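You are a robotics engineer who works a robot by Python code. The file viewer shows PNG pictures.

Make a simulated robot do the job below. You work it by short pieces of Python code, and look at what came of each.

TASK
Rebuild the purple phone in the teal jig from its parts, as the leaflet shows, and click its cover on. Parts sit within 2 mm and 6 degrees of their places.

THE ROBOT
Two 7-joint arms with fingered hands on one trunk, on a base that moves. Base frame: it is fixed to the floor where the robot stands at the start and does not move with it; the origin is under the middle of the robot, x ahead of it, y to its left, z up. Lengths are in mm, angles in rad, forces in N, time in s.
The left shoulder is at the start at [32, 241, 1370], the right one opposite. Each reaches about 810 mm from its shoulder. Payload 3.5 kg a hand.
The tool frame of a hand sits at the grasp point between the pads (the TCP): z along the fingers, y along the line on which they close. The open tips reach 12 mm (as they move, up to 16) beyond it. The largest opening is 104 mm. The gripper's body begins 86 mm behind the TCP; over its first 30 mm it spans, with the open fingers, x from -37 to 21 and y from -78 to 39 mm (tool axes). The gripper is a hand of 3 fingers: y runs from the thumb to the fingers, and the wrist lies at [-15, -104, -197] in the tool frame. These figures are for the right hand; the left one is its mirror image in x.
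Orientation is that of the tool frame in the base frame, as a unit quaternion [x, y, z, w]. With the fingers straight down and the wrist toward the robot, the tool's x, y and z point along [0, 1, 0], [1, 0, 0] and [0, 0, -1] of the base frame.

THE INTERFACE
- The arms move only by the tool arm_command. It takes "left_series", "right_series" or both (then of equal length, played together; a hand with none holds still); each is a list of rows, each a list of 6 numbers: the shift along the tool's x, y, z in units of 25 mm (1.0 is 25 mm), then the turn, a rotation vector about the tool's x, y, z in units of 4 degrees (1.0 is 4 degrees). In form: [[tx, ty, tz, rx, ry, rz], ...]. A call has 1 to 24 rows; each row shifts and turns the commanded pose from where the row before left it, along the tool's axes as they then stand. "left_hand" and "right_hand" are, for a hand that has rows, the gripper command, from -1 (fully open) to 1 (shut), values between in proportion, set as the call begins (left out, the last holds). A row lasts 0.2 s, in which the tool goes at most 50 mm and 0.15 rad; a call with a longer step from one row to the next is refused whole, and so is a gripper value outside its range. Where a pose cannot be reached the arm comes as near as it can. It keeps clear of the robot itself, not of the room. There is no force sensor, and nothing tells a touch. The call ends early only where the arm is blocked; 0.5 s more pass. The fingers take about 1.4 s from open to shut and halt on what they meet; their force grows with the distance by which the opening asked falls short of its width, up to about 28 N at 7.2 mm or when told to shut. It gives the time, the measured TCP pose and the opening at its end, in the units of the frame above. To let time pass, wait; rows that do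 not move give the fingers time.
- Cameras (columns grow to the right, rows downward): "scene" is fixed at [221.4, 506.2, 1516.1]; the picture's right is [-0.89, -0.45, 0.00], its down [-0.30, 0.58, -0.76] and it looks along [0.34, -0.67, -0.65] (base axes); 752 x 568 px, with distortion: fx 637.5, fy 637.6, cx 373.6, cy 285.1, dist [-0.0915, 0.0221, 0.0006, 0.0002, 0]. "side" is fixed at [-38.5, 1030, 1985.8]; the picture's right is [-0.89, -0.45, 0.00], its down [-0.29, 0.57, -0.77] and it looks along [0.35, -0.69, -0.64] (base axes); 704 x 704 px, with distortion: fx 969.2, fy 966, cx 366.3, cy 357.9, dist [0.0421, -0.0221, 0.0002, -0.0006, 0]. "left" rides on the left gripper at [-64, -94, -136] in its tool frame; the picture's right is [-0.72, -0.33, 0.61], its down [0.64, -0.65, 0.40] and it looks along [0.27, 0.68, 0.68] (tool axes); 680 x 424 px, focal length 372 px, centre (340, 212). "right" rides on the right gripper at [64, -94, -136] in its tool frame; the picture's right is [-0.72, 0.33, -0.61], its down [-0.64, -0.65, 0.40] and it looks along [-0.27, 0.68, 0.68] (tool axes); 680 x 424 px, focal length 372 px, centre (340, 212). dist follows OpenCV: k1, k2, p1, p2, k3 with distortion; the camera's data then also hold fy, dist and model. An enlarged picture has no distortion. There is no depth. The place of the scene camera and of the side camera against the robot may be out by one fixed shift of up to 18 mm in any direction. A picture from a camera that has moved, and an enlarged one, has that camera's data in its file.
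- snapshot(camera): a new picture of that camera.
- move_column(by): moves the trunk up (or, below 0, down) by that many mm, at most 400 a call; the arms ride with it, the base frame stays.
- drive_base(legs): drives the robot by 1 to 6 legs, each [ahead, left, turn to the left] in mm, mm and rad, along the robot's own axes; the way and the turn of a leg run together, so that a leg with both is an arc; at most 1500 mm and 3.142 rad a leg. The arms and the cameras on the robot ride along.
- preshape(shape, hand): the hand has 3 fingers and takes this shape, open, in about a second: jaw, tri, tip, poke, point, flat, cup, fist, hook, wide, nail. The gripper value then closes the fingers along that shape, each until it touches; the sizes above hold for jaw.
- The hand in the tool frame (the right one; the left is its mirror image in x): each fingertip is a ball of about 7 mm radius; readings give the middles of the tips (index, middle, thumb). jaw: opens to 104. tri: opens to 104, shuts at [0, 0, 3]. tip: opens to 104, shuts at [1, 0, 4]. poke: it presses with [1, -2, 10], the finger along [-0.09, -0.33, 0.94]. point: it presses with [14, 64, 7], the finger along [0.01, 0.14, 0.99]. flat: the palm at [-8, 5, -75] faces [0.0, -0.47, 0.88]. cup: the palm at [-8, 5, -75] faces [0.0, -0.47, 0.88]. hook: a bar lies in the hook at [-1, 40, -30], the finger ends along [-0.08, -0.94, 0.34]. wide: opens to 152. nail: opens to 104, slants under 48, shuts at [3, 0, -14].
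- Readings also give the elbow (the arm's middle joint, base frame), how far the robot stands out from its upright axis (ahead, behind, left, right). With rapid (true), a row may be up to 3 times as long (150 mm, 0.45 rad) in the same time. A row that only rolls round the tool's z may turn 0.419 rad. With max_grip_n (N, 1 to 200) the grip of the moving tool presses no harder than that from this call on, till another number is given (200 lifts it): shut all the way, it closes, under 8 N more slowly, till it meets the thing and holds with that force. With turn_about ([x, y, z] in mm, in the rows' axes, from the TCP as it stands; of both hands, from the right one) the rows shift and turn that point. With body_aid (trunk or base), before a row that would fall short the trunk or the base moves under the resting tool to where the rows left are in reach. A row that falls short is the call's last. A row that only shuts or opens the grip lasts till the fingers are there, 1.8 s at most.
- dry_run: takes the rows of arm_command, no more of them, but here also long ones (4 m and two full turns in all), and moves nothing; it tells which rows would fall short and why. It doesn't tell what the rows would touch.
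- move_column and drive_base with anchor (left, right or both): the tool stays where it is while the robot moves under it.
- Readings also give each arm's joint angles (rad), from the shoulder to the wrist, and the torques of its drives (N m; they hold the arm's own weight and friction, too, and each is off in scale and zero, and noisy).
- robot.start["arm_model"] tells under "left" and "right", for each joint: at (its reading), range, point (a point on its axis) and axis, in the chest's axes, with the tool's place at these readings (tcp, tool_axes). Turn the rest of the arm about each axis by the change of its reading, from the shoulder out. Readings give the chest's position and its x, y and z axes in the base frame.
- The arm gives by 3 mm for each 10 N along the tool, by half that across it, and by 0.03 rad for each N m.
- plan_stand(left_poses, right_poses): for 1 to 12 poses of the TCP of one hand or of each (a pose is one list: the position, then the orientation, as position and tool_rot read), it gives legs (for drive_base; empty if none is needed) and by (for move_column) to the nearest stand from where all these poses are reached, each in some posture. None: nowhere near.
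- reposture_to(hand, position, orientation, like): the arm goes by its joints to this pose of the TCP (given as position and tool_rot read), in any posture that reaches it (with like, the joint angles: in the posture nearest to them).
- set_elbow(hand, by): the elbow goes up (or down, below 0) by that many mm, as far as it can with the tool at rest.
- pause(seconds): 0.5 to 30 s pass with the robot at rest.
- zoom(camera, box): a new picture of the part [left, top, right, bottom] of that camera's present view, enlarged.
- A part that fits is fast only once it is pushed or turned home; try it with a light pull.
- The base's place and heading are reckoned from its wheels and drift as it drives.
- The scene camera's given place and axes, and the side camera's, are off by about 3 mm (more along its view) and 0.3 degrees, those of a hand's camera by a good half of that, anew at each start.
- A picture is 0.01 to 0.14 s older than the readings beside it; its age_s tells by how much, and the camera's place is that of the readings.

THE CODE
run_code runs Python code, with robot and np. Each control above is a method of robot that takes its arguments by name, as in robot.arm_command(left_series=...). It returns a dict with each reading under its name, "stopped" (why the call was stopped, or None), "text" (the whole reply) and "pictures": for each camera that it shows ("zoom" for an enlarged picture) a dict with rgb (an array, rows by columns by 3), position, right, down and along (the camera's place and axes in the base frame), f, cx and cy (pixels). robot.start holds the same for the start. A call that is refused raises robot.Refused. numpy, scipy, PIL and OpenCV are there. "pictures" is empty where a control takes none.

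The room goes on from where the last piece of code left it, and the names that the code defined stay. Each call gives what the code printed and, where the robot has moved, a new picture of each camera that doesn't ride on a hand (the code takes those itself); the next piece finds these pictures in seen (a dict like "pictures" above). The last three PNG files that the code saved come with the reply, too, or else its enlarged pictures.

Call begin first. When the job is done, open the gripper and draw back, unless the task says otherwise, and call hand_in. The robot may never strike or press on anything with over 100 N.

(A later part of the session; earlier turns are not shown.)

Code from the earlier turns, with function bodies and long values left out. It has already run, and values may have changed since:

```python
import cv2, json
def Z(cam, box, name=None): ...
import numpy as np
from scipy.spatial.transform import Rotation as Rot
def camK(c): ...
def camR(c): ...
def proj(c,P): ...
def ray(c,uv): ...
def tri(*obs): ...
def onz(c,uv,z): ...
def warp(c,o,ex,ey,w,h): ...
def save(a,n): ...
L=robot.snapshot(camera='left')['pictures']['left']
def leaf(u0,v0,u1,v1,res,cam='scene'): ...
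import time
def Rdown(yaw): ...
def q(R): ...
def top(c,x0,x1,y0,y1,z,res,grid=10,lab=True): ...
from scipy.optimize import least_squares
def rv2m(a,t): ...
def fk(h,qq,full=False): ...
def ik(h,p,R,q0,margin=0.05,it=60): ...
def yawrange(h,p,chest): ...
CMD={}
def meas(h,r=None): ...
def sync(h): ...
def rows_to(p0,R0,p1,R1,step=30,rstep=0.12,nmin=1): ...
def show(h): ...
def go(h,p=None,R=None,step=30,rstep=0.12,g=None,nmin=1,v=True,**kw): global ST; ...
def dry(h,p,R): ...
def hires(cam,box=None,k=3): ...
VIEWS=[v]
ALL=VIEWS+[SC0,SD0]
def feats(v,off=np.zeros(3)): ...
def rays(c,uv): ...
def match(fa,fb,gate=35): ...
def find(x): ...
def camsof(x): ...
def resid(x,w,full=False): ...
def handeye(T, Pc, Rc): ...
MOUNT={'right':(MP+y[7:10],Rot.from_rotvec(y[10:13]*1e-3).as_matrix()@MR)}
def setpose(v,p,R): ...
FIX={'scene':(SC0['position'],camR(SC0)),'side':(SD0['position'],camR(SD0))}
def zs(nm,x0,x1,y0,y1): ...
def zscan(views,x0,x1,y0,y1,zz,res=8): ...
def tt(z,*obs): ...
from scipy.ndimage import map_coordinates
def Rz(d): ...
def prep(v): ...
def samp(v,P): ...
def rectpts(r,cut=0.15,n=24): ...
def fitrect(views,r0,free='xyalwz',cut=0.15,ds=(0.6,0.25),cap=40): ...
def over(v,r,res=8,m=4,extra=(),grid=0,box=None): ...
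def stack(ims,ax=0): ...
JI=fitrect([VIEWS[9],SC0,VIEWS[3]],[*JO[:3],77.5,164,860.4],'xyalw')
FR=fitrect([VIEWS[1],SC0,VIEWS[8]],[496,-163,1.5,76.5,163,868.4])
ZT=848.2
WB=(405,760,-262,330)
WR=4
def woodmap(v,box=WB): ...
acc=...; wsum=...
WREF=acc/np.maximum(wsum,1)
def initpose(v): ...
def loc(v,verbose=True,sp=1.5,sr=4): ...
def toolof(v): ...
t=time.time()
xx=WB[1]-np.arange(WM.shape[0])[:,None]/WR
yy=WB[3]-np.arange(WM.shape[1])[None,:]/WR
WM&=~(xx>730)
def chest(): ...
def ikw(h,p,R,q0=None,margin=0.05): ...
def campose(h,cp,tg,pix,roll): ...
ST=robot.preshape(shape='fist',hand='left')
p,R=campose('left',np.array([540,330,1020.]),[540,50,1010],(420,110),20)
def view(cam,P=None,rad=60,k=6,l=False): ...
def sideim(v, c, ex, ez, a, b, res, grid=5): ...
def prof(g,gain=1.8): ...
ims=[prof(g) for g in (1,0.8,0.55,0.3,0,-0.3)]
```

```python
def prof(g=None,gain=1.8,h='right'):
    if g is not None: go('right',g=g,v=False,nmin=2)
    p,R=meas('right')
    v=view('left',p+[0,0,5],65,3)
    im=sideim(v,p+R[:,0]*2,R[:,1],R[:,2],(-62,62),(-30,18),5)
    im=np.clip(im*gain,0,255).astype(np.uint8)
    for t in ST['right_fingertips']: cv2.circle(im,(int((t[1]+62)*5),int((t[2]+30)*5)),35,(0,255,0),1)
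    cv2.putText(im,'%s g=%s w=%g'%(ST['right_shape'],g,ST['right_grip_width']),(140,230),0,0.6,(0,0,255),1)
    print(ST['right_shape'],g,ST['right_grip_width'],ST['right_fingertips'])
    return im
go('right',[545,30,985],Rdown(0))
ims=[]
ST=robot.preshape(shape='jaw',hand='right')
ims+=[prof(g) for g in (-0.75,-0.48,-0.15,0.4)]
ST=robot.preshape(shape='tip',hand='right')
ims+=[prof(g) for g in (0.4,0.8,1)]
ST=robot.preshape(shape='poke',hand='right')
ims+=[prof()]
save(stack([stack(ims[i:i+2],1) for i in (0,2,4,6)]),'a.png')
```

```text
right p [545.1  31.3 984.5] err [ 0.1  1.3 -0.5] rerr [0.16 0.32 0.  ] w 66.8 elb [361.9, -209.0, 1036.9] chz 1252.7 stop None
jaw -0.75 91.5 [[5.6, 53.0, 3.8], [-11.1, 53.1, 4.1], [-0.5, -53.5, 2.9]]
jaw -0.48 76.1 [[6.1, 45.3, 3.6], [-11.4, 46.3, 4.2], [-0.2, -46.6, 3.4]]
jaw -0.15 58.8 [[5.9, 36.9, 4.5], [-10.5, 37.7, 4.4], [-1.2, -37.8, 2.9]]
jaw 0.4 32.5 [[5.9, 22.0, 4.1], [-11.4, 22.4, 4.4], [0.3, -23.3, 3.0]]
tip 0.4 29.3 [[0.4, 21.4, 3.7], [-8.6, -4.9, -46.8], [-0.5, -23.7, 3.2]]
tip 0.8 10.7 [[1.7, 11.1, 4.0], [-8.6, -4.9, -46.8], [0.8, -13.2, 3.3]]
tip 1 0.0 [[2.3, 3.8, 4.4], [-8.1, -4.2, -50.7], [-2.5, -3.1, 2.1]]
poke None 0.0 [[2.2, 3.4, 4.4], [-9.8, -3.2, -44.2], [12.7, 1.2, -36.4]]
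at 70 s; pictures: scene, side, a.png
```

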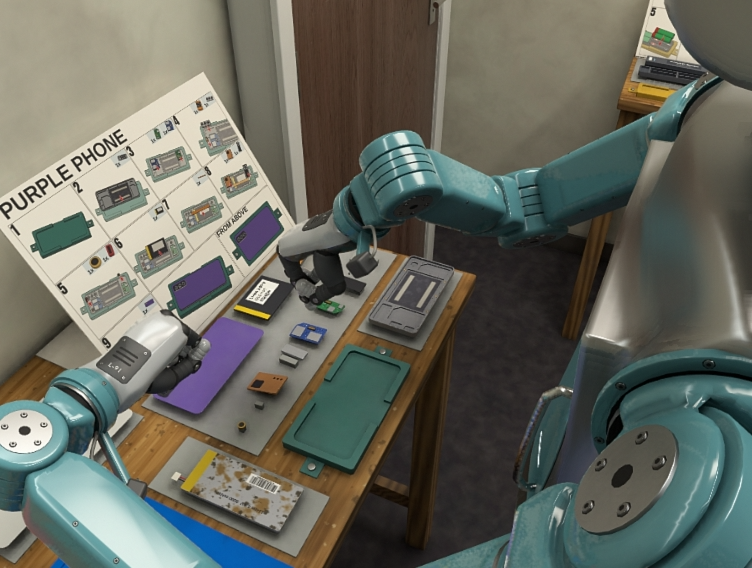

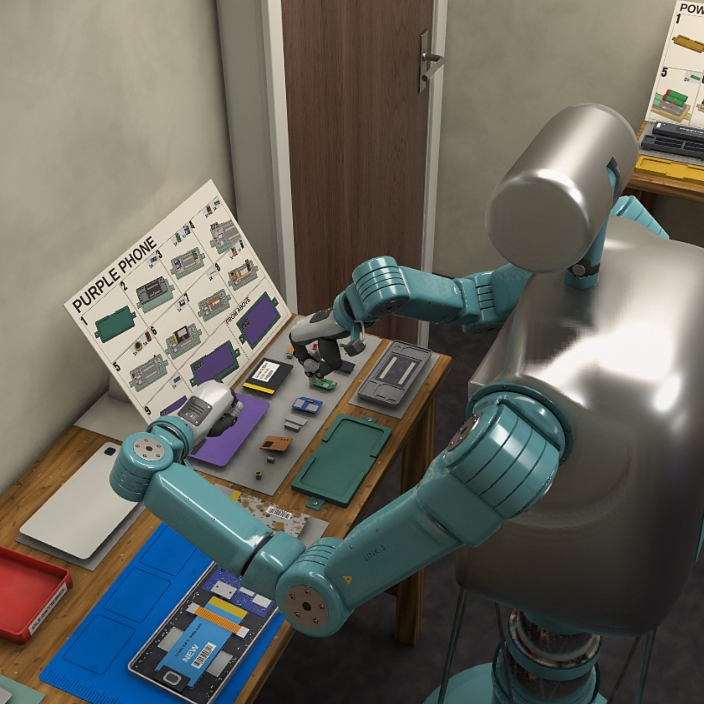

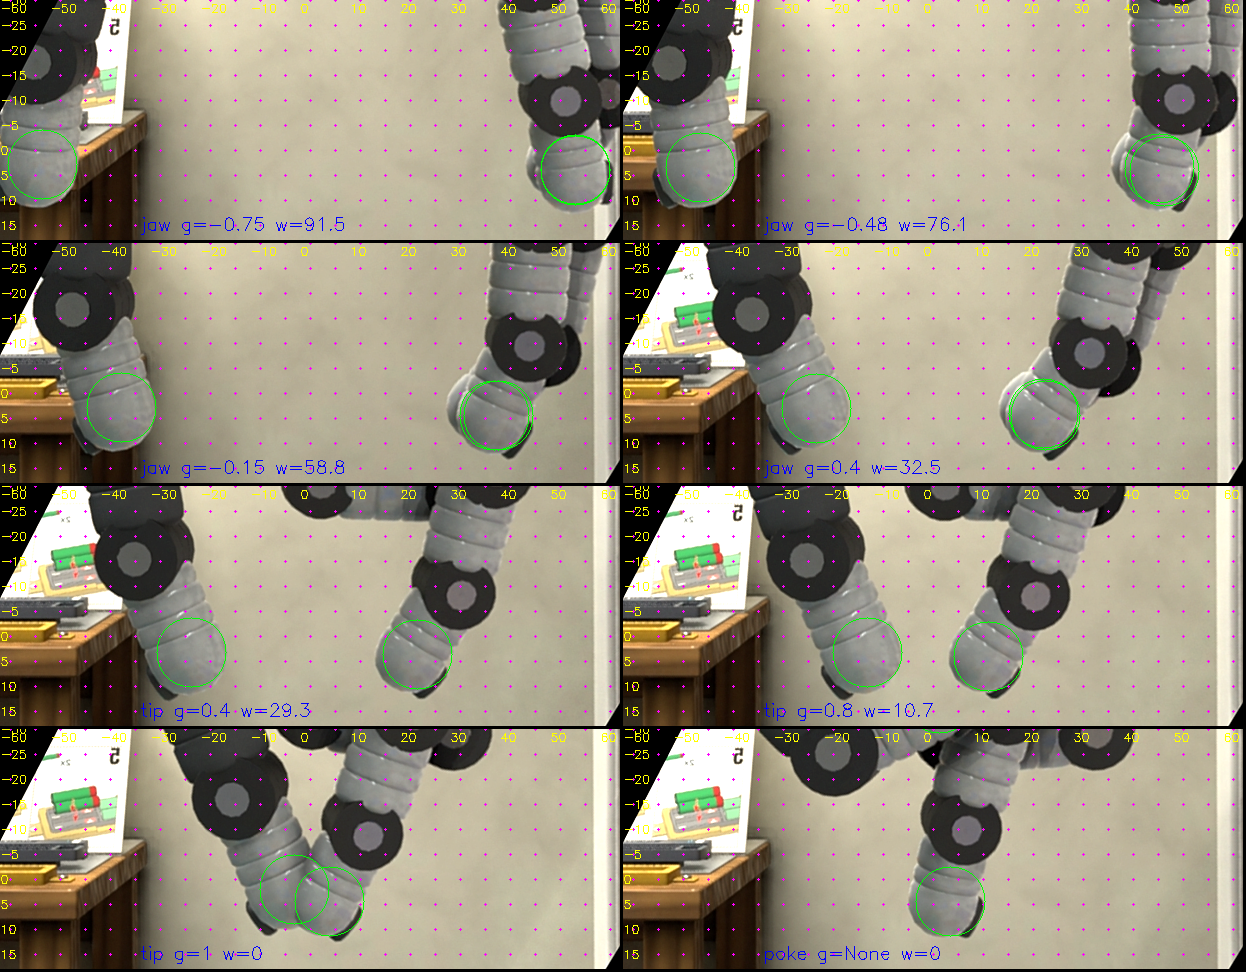

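```python
OBS=campose('left',np.array([520,390,1040.]),[484,60,862],(440,150),20)
go('left',[600,250,1000],None); go('left',*OBS)
ST=robot.preshape(shape='jaw',hand='right')
R=Rdown(FR[2]);pg=np.array([FR[0],FR[1],870.3])+R[:,0]*2.5
go('right',pg+[0,0,60],R,g=-0.78)
go('right',pg+[0,0,22],R,step=10)
def rloc(k=2,verbose=True):
    v=loc(initpose(hires('right',[0,0,400,424],k)),verbose);p,R=toolof(v);pc,Rc=CMD['right']
    if verbose: print('true tool',p,'vs cmd',p-pc,'rot',np.degrees(Rot.from_matrix(R@Rc.T).as_rotvec()))
    return v
v=rloc()
vl=loc(initpose(hires('left',[260,0,680,424],3)),sp=4,sr=8)
print(vl['tool'][1].T@(vl['position']-vl['tool'][0]))
save(stack([cv2.resize(v['rgb'],None,fx=.7,fy=.7),cv2.resize(vl['rgb'],None,fx=.47,fy=.47)],1),'a.png')
```

```text
left p [600.6 251.  998.8] err [ 0.6  1.  -1.2] rerr [-0.2  -0.31  0.12] w 96.3 elb [305.2, 435.0, 1016.3] chz 1252.8 stop None
left p [575.1 241.8 963.5] err [-1.47  1.61 -0.45] rerr [-0.05 -0.03  0.01] w 96.3 elb [321.5, 445.4, 1027.8] chz 1252.8 stop None
right p [ 496.8 -160.5  930.6] err [ 0.89 -0.1   0.3 ] rerr [ 0.25 -0.24  0.1 ] w 94.7 elb [213.1, -390.4, 1079.9] chz 1252.7 stop None
right p [ 497.7 -161.7  891.9] err [ 1.79 -1.3  -0.4 ] rerr [ 0.24 -0.08  0.1 ] w 94.7 elb [208.0, -388.0, 1067.6] chz 1252.8 stop None
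loc right 18420 corr 0.96 [-1.59  1.02  0.87 -0.65 -2.27 -0.55]
true tool [ 496.38 -160.82  893.03] vs cmd [ 0.47 -0.42  0.73] rot [ 0.21 -0.21  0.07]
loc left 25000 corr 0.83 [ 0.38 -3.1  -3.95 -2.65  2.15  2.13]
[ -64.1   -92.54 -131.19]
at 76 s; pictures: scene, side, a.png
```

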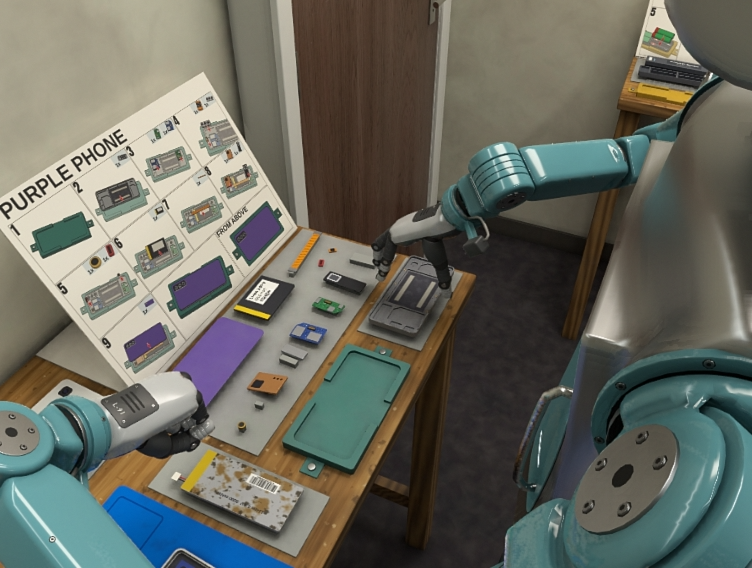

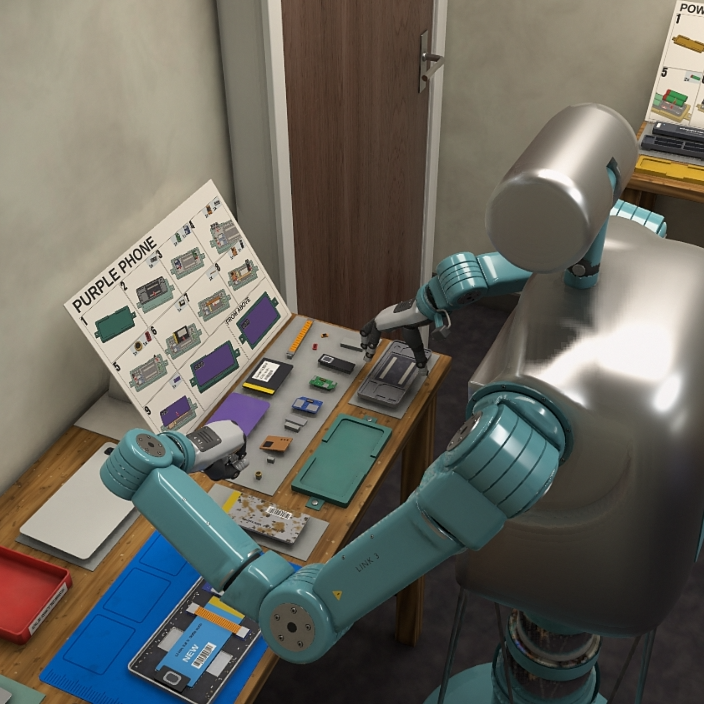

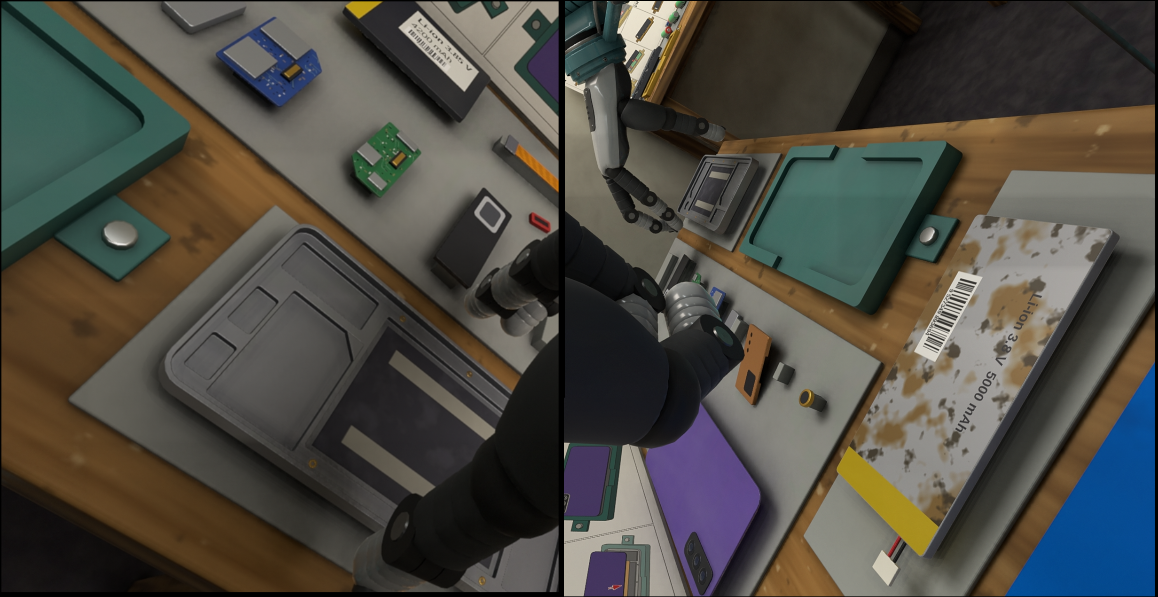

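```python
def crop(v,P,rad,out=400,gain=1.0,marks=(),circ=()):
    # upright local view looking at P
    P=np.array(P,float);a=P-v['position'];a/=np.linalg.norm(a);r_=np.cross(a,[0,0,1.]);r_/=np.linalg.norm(r_);d=np.cross(a,r_)
    res=out/(2*rad);im=warp(v,P-rad*r_-rad*d,r_/res,d/res,out,out);im=np.clip(im*gain,0,255).astype(np.uint8)
    D_=np.linalg.norm(P-v['position'])
    def px(Q):
        e=np.array(Q)-v['position'];s=D_/(e@a);return (int(round((e@r_*s+rad)*res)),int(round((e@d*s+rad)*res))),s
    for Q in marks: cv2.circle(im,px(Q)[0],1,(255,0,0),-1)
    for Q in circ: c,s=px(Q);cv2.circle(im,c,int(7*res*s),(0,255,0),1)
    return im
def tips(pR): return pR[0]+np.array(ST['right_fingertips'])@pR[1].T
T=tips(toolof(v))
vs=view('scene',T,20,6)
vl6=view('left',T,20,6);setpose(vl6,vl['position'],camR(vl))
v3=hires('right',[200,150,400,424],3);setpose(v3,v['position'],camR(v))
save(stack([stack([crop(w_,T[i],20,360,1.6,circ=T) for w_ in (vs,vl6,v3)],1) for i in (0,2)]),'a.png')
```

```text
at 76 s; pictures: a.png
```

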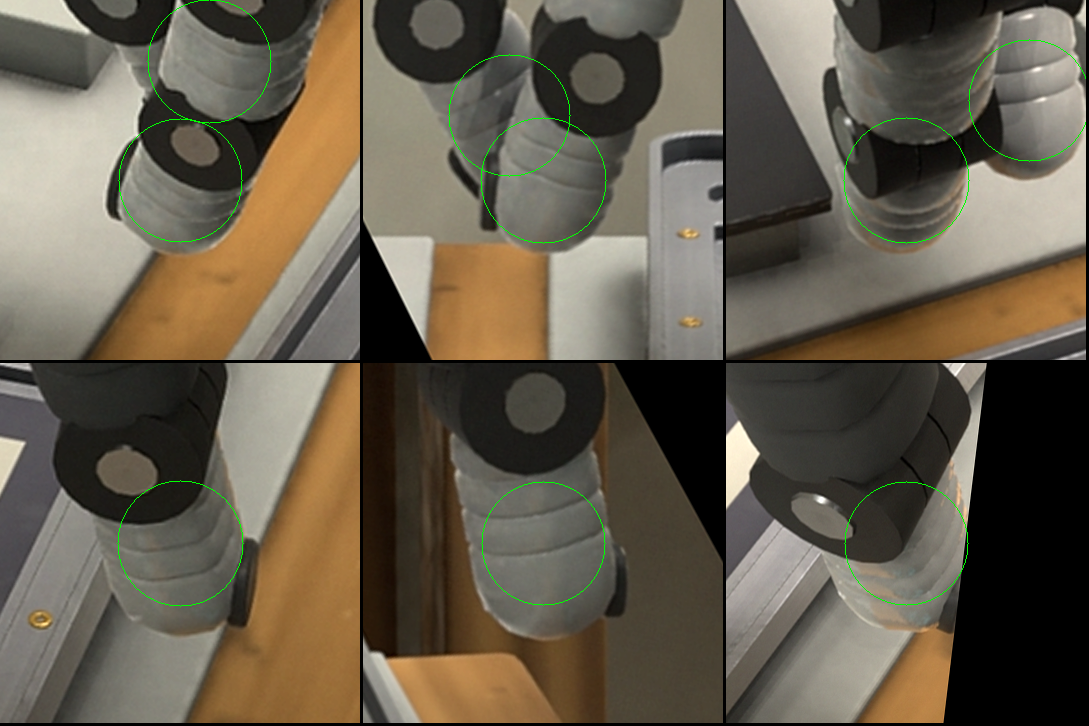

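```python
pg=np.array([FR[0],FR[1],871.0])+R[:,0]*2.5+[-0.4,0.4,0]
go('right',pg,R,step=5)
v=rloc()
go('right',g=-0.55,nmin=3)
go('right',g=1,nmin=3,max_grip_n=12)
print(ST['right_fingertips'])
vs=view('scene',[FR[0],FR[1],868],80,5)
save(crop(vs,[FR[0],FR[1],868],80,800,1.4),'a.png')
```

```text
right p [ 497.7 -158.7  871.8] err [2.19 1.3  0.8 ] rerr [ 0.16 -0.16  0.01] w 94.7 elb [203.9, -381.1, 1063.1] chz 1252.8 stop None
loc right 16313 corr 0.96 [-1.76 -0.85  0.68 -2.12 -0.65  0.84]
true tool [ 496.08 -159.76  872.68] vs cmd [0.57 0.24 1.68] rot [ 0.04 -0.2   0.06]
right p [ 497.7 -158.9  871.8] err [2.19 1.1  0.8 ] rerr [0.16 0.   0.1 ] w 82.6 elb [203.9, -381.1, 1063.1] chz 1252.8 stop None
right p [ 497.6 -158.8  871.8] err [2.09 1.2  0.8 ] rerr [0.16 0.   0.1 ] w 74.7 elb [203.9, -381.1, 1063.1] chz 1252.8 stop None
[[6.6, 42.3, 4.4], [-10.2, 42.5, 2.7], [-0.4, -45.4, 3.6]]
at 80 s; pictures: scene, side, a.png
```

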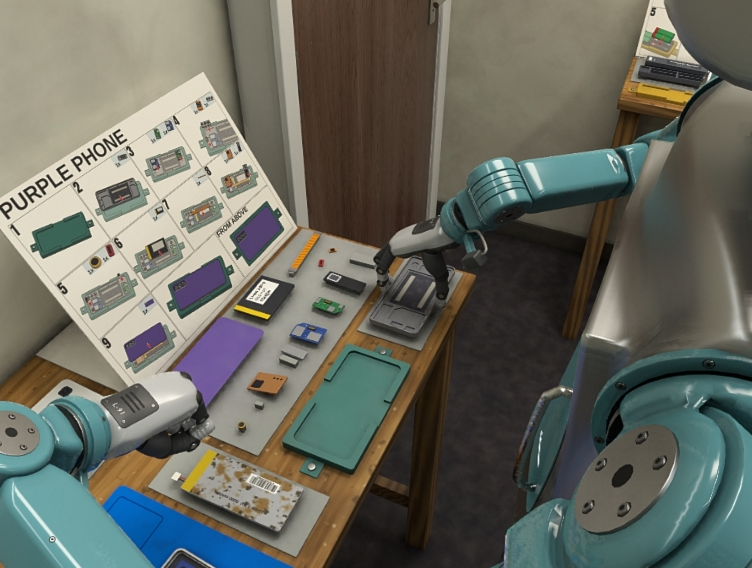

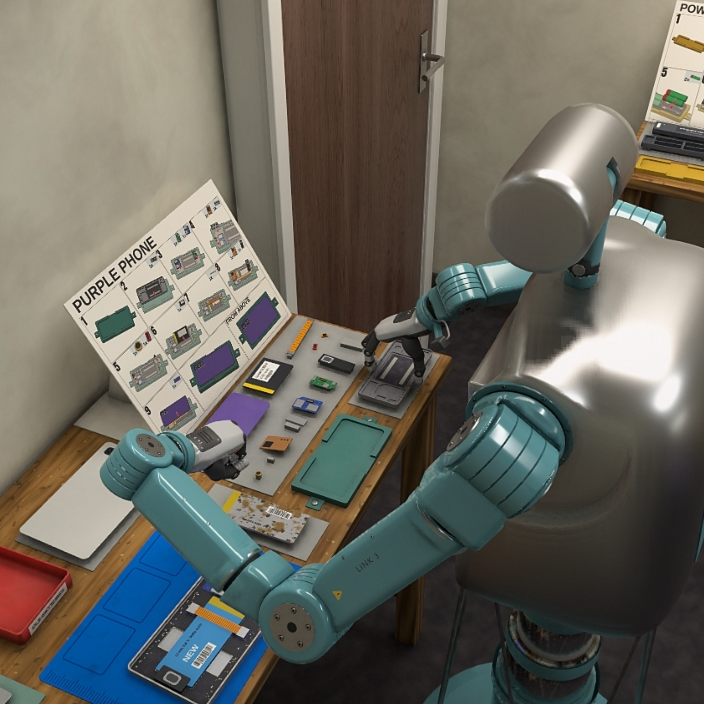

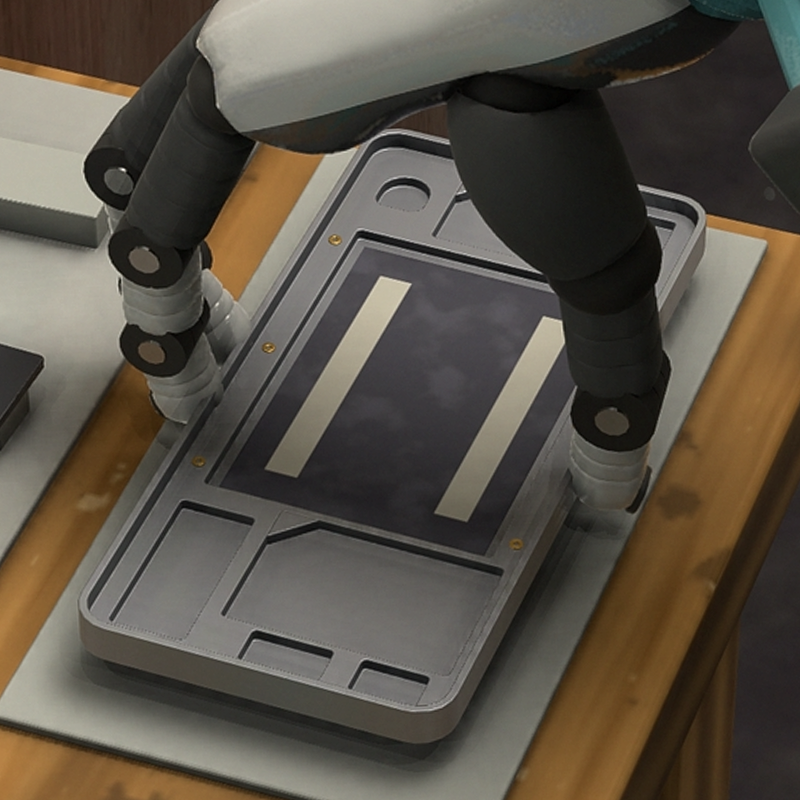

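```python
go('right',pg+[0,0,6],step=2)
v=rloc(3)
vs=view('scene',[FR[0],FR[1],872],80,5)
r0=FR.copy();r0[5]+=5;r0[0]-=0.8
r1=fitrect([v,vs],[*r0,0,0],'xyazpq',ds=(1.2,0.6,0.25));print(r1)
save(stack([over(w_,r1,5) for w_ in (v,vs)]),'a.png')
```

```text
right p [ 497.5 -159.7  877.3] err [1.99 0.3  0.3 ] rerr [0.16 0.   0.1 ] w 74.7 elb [200.0, -381.9, 1064.9] chz 1252.8 stop None
loc right 16937 corr 0.96 [-1.28 -0.03  0.14 -0.23 -2.24 -0.86]
true tool [ 496.47 -159.85  877.68] vs cmd [0.96 0.15 0.68] rot [ 0.15 -0.13  0.05]
[ 495.13 -162.82    1.85   76.67  163.65  873.6     0.46   -0.18]
at 82 s; pictures: scene, side, a.png
```

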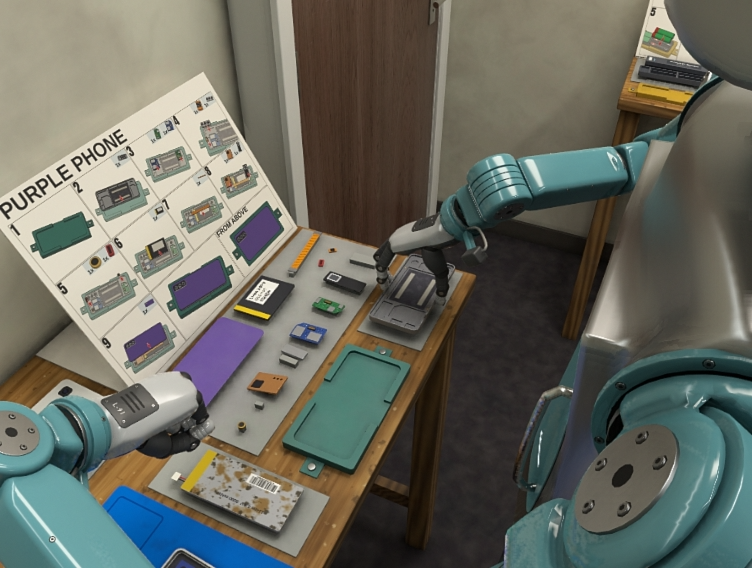

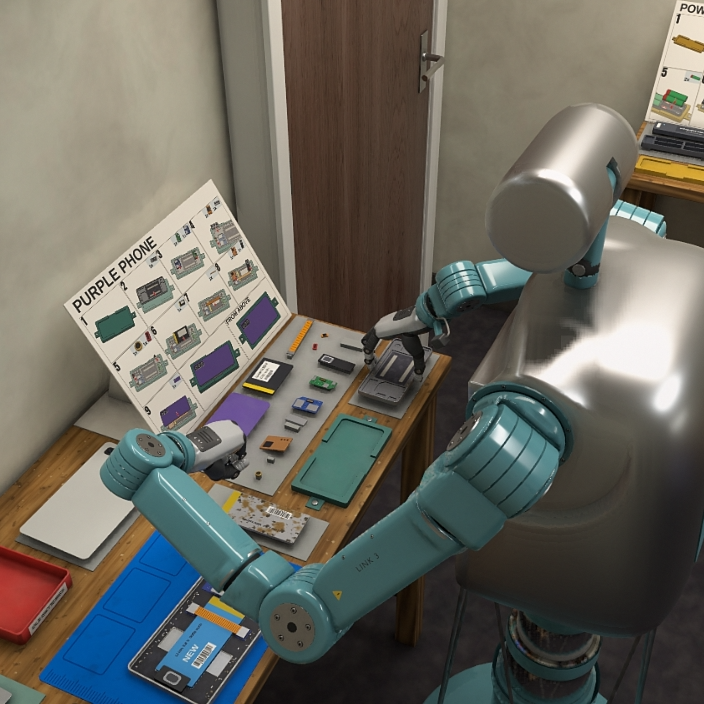

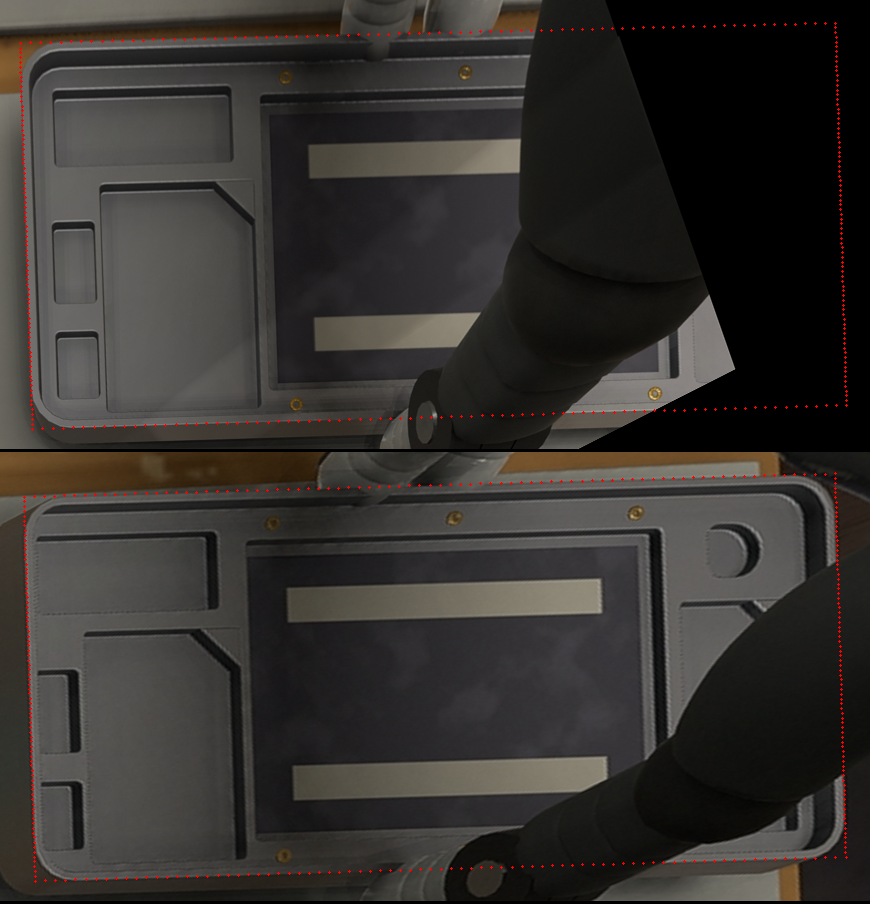

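```python
def r2T(r):
    R=Rz(r[2])
    if len(r)>6: R=Rot.from_rotvec([r[6],r[7],0],degrees=True).as_matrix()@R
    return np.array([r[0],r[1],r[5]],float),R
def T2r(p,R,lx,ly):
    n=R[:,2];ax=np.cross([0,0,1.],n);s=np.linalg.norm(ax);rv=ax/max(s,1e-12)*np.arctan2(s,n[2])
    Ry=Rot.from_rotvec(rv).as_matrix().T@R
    return np.array([p[0],p[1],np.degrees(np.arctan2(Ry[1,0],Ry[0,0])),lx,ly,p[2],*np.degrees(rv[:2])])
def hold(r,tool):
    global HELD
    p,R=r2T(r);HELD=(tool[1].T@(p-tool[0]),tool[1].T@R,r[3],r[4]);print('held at',HELD[0])
def pred(tool): return T2r(tool[0]+tool[1]@HELD[0],tool[1]@HELD[1],HELD[2],HELD[3])
def toolfor(r):
    p,R=r2T(r);Rt=R@HELD[1].T;return p-Rt@HELD[0],Rt
def corr(r,tg,h='right',step=2,**kw):
    p,R=r2T(r);pt,Rt=r2T(tg);dR=Rt@R.T;pc,Rc=CMD[h]
    print('corr',pt-p,np.degrees(Rot.from_matrix(dR).as_rotvec()))
    go(h,pt+dR@(pc-p),dR@Rc,step=step,**kw)
def atz(r,z): r=np.array(r,float);r[5]=z;return r
hold(r1,toolof(v))
TG=np.array([JI[0],JI[1],JI[2],FR[3],FR[4],864.5,0,0])
go('right',CMD['right'][0]+[0,0,16],step=5)
go('right',*toolfor(atz(TG,888)),step=12)
go('right',*toolfor(atz(TG,872.5)),step=4)
def lookpart(free='xyazpq',k=5,cams=('scene',),kr=3,res=5,ds=(0.8,0.4,0.2),rad=None,cut=0.15):
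    global v,vs,r1,VV
    v=rloc(kr);r0=pred(toolof(v));print('pred',r0)
    rad=rad or max(r0[3],r0[4])/2+5
    VV=[v]
    for c in cams:
        w_=view(c,r2T(r0)[0],rad,k)
        if c=='left': setpose(w_,vl['position'],camR(vl))
        VV.append(w_)
    r1=fitrect(VV,r0,free,ds=ds,cut=cut);print('fit ',r1)
    return r1
r1=lookpart();print('tg  ',TG)
save(stack([over(w_,r1,5,8,[JI]) for w_ in VV]),'a.png')
```

```text
held at [-2.95 -1.43  4.07]
right p [ 497.  -160.5  892.2] err [ 1.49 -0.5  -0.8 ] rerr [0.16 0.   0.1 ] w 34.7 elb [204.9, -388.0, 1065.5] chz 1252.8 stop None
right p [484.9  61.2 893.6] err [ 0.05 -0.26  1.55] rerr [-0.34  0.1   0.1 ] w 0.2 elb [286.3, -196.1, 981.5] chz 1252.9 stop None
right p [487.   61.5 876.5] err [ 2.15  0.04 -0.05] rerr [-0.34  0.1   0.1 ] w 0.2 elb [281.0, -201.7, 981.2] chz 1252.9 stop None
loc right 21133 corr 0.90 [-1.54 -1.2   0.32  2.04 -0.44 -0.32]
true tool [485.5   60.54 876.74] vs cmd [ 0.65 -0.92  0.18] rot [-0.22  0.07  0.08]
pred [484.19  57.49   2.78  76.67 163.65 872.7   -0.22   0.07]
fit  [483.23  57.86   2.71  76.67 163.65 872.95  -0.49   1.48]
tg   [483.54  58.43   2.7   76.67 163.65 864.5    0.     0.  ]
at 89 s; pictures: scene, side, a.png
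```

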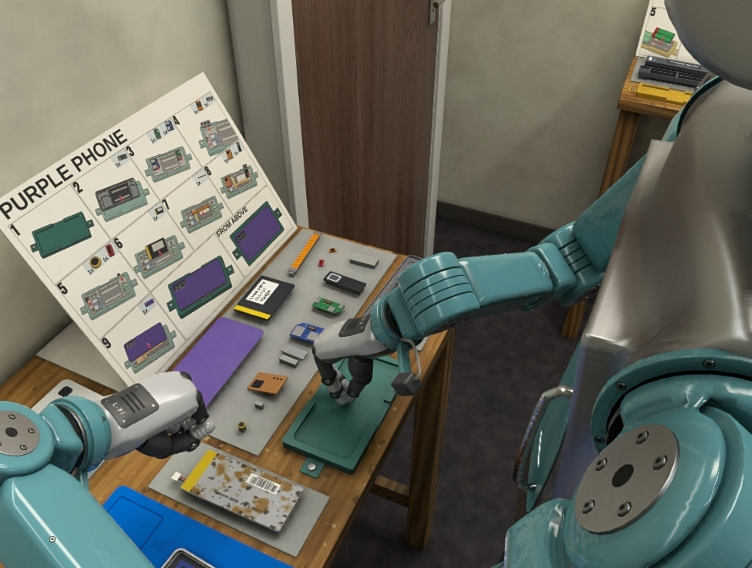

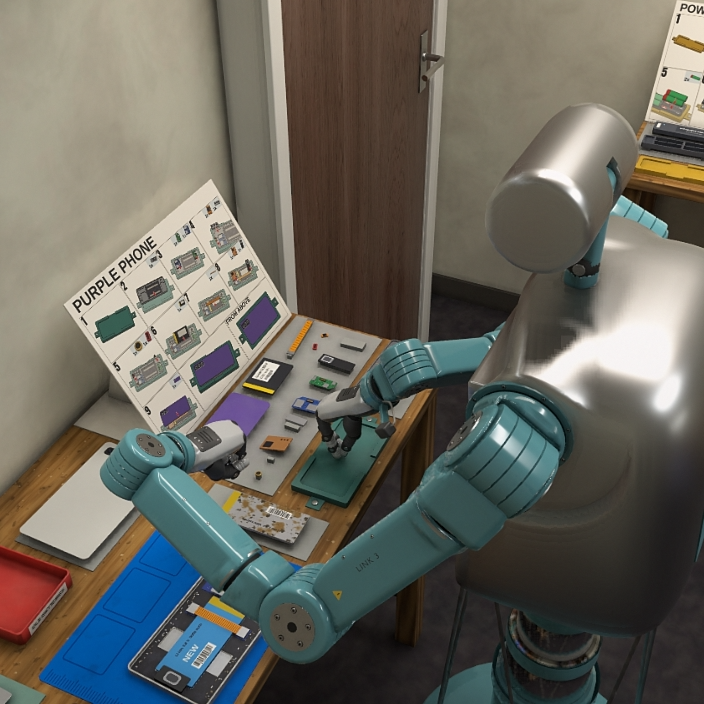

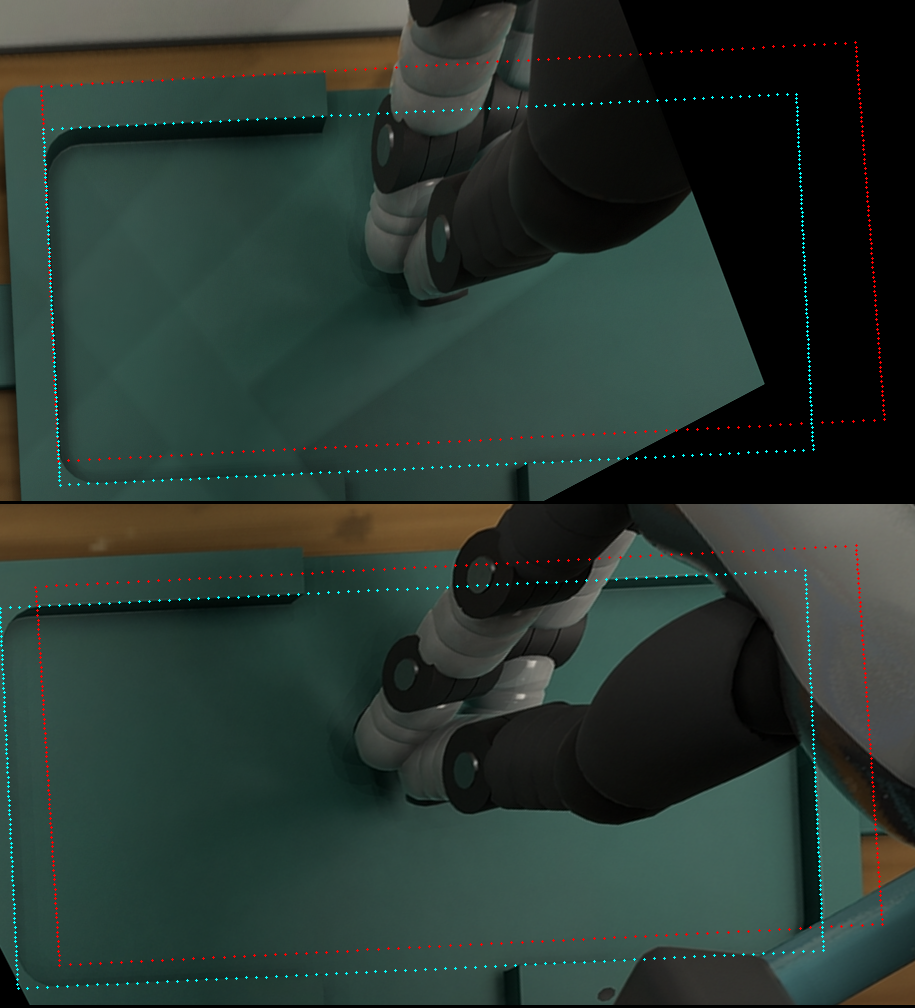

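```python
go('right',[480,-190,925],Rdown(0),step=20) if go('right',CMD['right'][0]+[0,0,50]) else None
v=rloc(3)
vs=view('scene',[FR[0],FR[1],868],90,5)
r1=fitrect([v,vs],[*FR,0,0],'xyazpq',ds=(2,1.2,0.6,0.25));print(r1)
save(stack([over(w_,r1,5,10) for w_ in (v,vs)]),'a.png')
```

```text
right p [484.7  61.1 926. ] err [-0.15 -0.36 -0.55] rerr [-0.01 -0.06  0.18] w 0.2 elb [297.4, -188.7, 989.7] chz 1252.8 stop None
right p [ 482.3 -187.7  927.8] err [2.3 2.3 2.8] rerr [-0.24  0.08  0.32] w 0.2 elb [185.5, -406.3, 1089.9] chz 1252.8 stop None
loc right 18330 corr 0.96 [-0.78 -0.92 -0.18 -0.61  1.18  0.19]
true tool [ 481.37 -188.68  927.55] vs cmd [1.37 1.32 2.55] rot [-0.28  0.15  0.34]
[ 499.56 -160.38    1.23   76.67  163.65  866.3     1.95   -1.55]
at 92 s; pictures: scene, side, a.png
```

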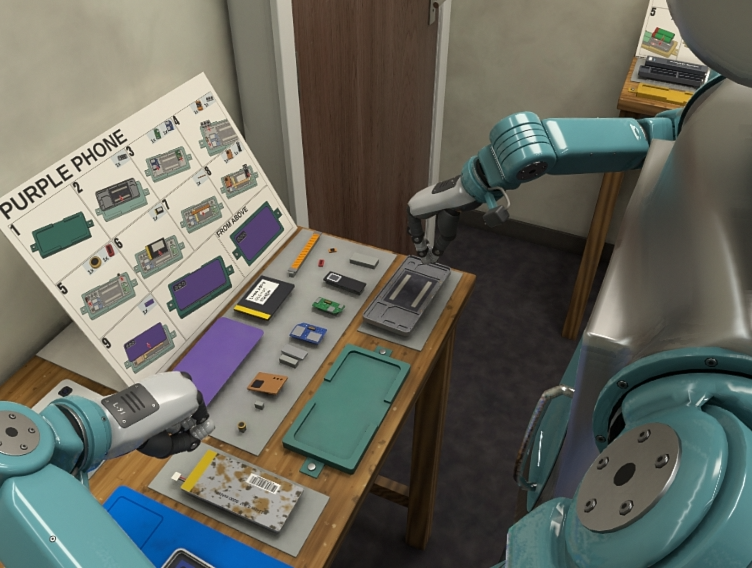

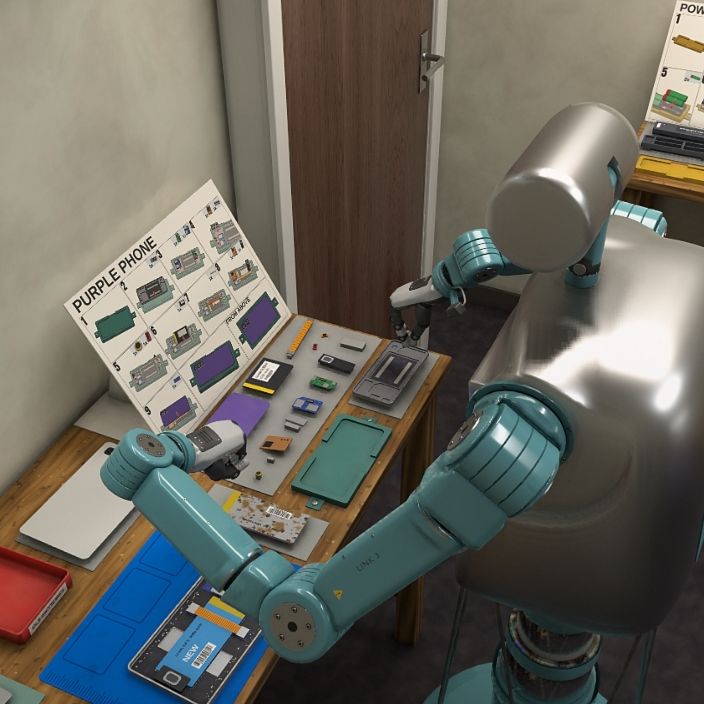

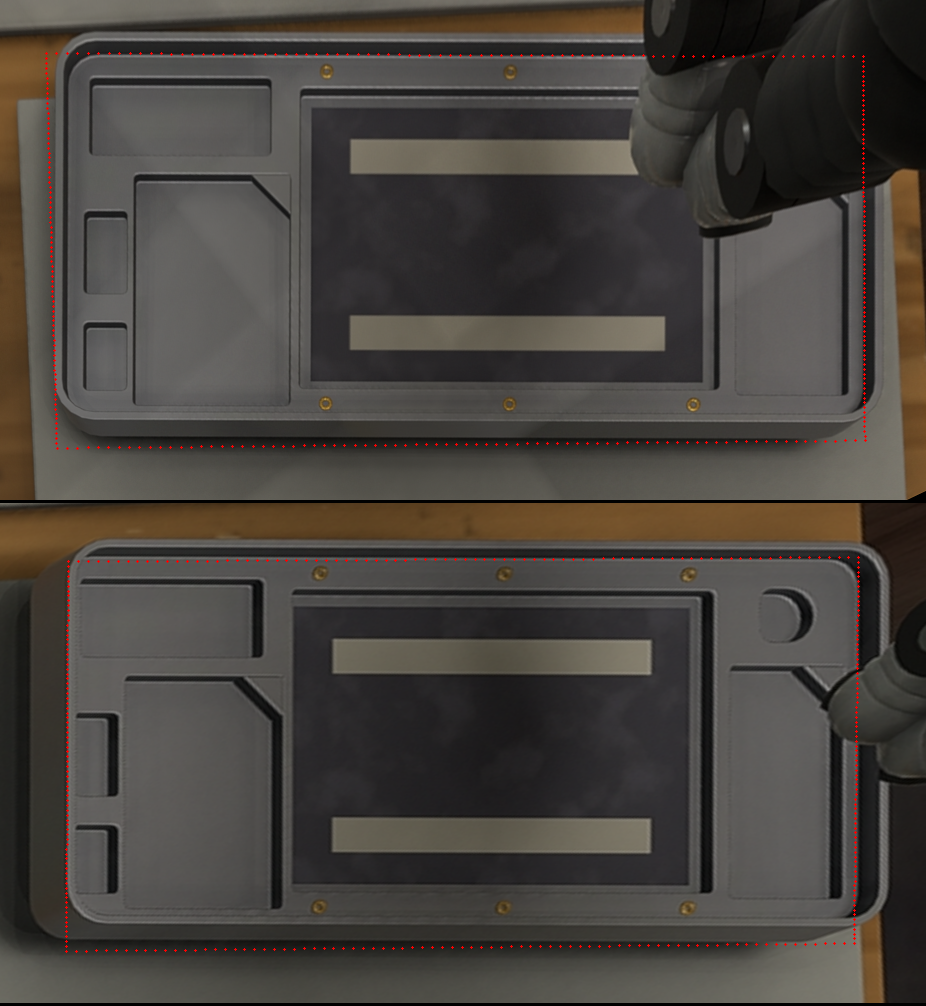

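```python
r1=fitrect([v,vs],[502.5,-160.5,-0.2,FR[3],FR[4],868.5],'xyaz',ds=(1.2,0.6,0.25));print(r1)
FR2=r1
save(stack([over(w_,r1,4,5) for w_ in (v,vs)]),'b.png')
def fine(p,R,tol=0.35,n=3,k=2,h='right'):
    global v
    for i in range(n):
        v=rloc(k,False);pt,Rt=toolof(v);e=np.array(p)-pt;er=Rot.from_matrix(R@Rt.T).as_rotvec()
        print('fine err',e,np.degrees(er))
        if np.abs(e).max()<tol or i==n-1: break
        go(h,CMD[h][0]+e,Rot.from_rotvec(er).as_matrix()@CMD[h][1],v=False)
R=Rdown(FR2[2]);pg=np.array([FR2[0],FR2[1],869.2])+R[:,0]*1.5+R[:,1]*1.0
go('right',pg+[0,0,50],R,g=-0.75,nmin=8)
go('right',pg+[0,0,20],R,step=10)
go('right',pg+[0,0,1],R,step=4)
fine(pg,R)
go('right',g=-0.55,nmin=3)
go('right',g=1,nmin=3,max_grip_n=15)
print(ST['right_fingertips'])
vs=view('scene',[FR2[0],FR2[1],868],80,5)
save(crop(vs,[FR2[0],FR2[1],868],70,700,1.4),'a.png')
```

```text
[ 502.9  -161.01   -0.22   76.67  163.65  868.54]
right p [ 505.5 -159.5  919.8] err [1.6  0.01 0.6 ] rerr [-0.24 -0.08  0.06] w 92.4 elb [216.9, -370.5, 1054.0] chz 1252.7 stop None
right p [ 504.2 -159.8  889.6] err [ 0.3  -0.29  0.4 ] rerr [-0.24 -0.08  0.06] w 92.4 elb [203.6, -367.2, 1046.2] chz 1252.7 stop None
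right p [ 504.9 -160.2  871.7] err [ 1.   -0.69  1.5 ] rerr [-0.24 -0.08  0.06] w 92.4 elb [195.6, -365.2, 1042.4] chz 1252.7 stop None
fine err [-0.79 -0.33 -2.33] [ 0.19  0.06 -0.01]
fine err [ 0.16 -0.02 -0.38] [-0.17 -0.22 -0.01]
fine err [0.17 0.12 0.31] [ 0.29 -0.02  0.03]
right p [ 503.  -159.6  868.1] err [-0.27  0.26  0.61] rerr [-0.35  0.16 -0.09] w 76.9 elb [197.0, -366.6, 1039.8] chz 1252.7 stop None
right p [ 502.9 -159.6  868. ] err [-0.37  0.26  0.51] rerr [-0.35  0.16 -0.09] w 73.4 elb [197.0, -366.6, 1039.8] chz 1252.7 stop None
[[6.1, 42.7, 4.1], [-11.3, 42.9, 4.1], [-0.3, -43.6, 3.3]]
at 100 s; pictures: scene, side, b.png, a.png
```

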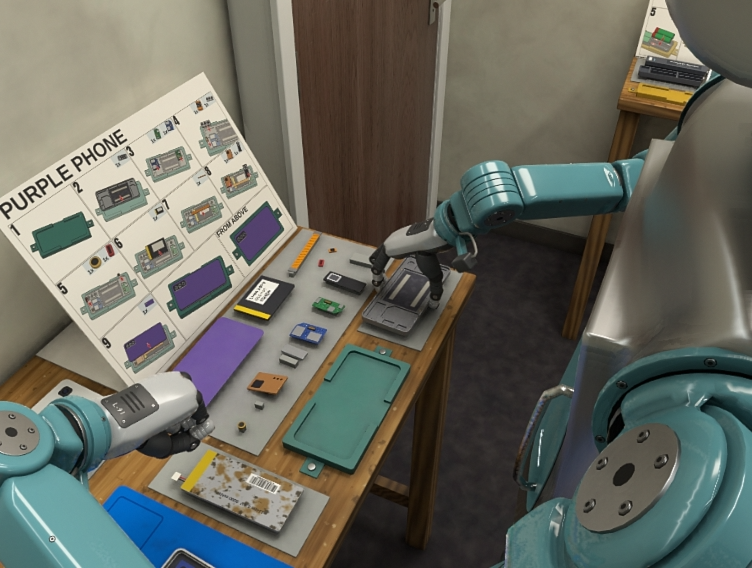

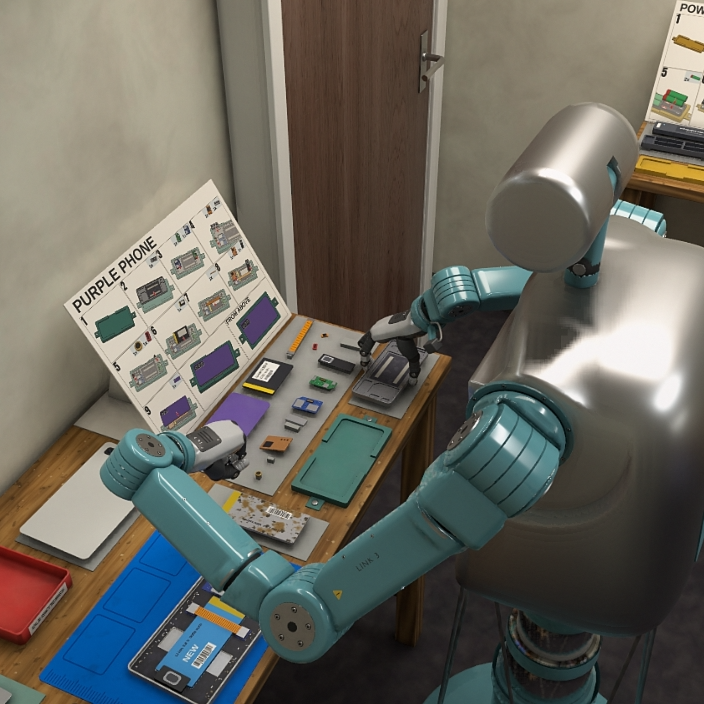

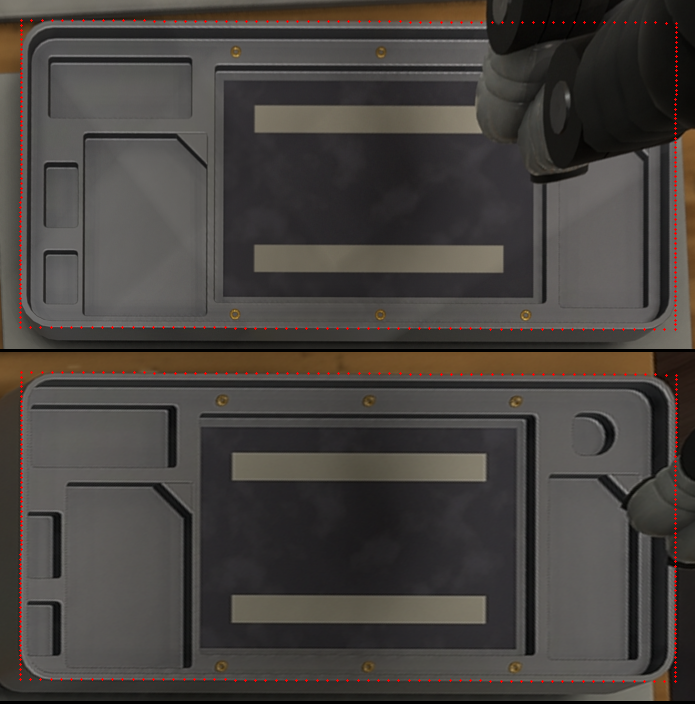

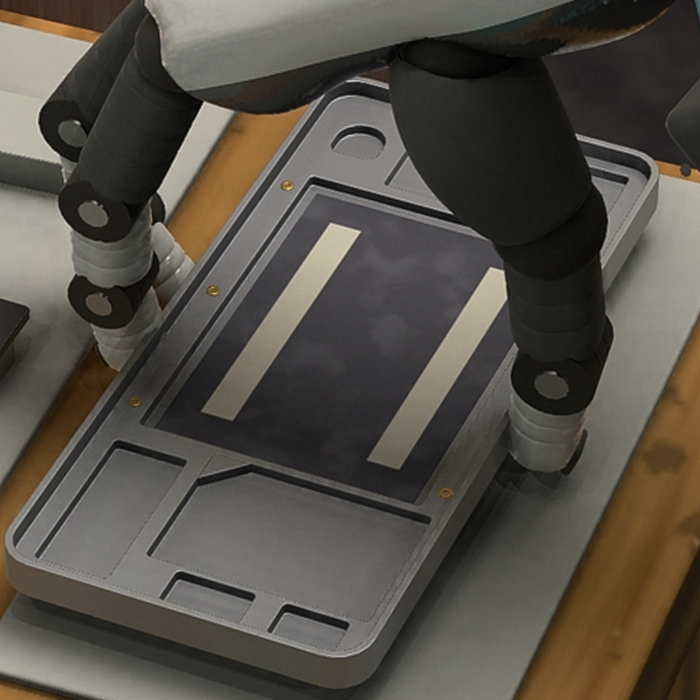

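```python
hold(FR2,toolof(v))
go('right',CMD['right'][0]+[0,0,5],step=1.5)
r1=lookpart(k=4);hold(r1,toolof(v));print(ST['right_fingertips'])
ST=robot.pause(seconds=5);show('right');print(ST['right_fingertips'])
r1=lookpart(k=4);hold(r1,toolof(v))
save(stack([over(w_,r1,4,5) for w_ in VV]),'a.png')
```

```text
held at [-1.38 -0.83  0.36]
right p [ 505.6 -159.7  874.1] err [2.33 0.16 1.61] rerr [-0.35  0.16 -0.09] w 73.1 elb [199.2, -364.5, 1044.3] chz 1252.7 stop None
loc right 13411 corr 0.96 [-1.58 -0.25  0.34  0.89  2.36  2.11]
true tool [ 503.84 -159.63  874.16] vs cmd [0.57 0.23 1.66] rot [-0.3   0.3   0.03]
pred [ 503.   -161.01   -0.18   76.67  163.65  873.81    0.02    0.11]
fit  [ 503.48 -160.92   -0.57   76.67  163.65  873.91    0.19    1.85]
held at [-1.3  -0.35  0.26]
[[6.1, 42.7, 4.1], [-11.3, 42.9, 4.1], [-0.3, -43.6, 3.3]]
right p [ 505.6 -159.6  874.1] err [2.33 0.26 1.61] rerr [-0.35  0.16 -0.09] w 73.1 elb [199.2, -364.5, 1044.3] chz 1252.7 stop None
[[6.1, 42.7, 4.1], [-11.3, 42.9, 4.1], [-0.3, -43.6, 3.3]]
loc right 13315 corr 0.96 [-2.12 -0.1  -0.3   0.07 -1.49  1.86]
true tool [ 503.8  -159.51  873.94] vs cmd [0.53 0.35 1.44] rot [-0.34  0.08  0.02]
pred [ 503.44 -160.81   -0.58   76.67  163.65  873.69    0.14    1.63]
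fit  [ 503.39 -160.85   -0.45   76.67  163.65  873.84    0.33    1.82]
held at [-1.34 -0.41  0.11]
at 106 s; pictures: scene, side, a.png
```

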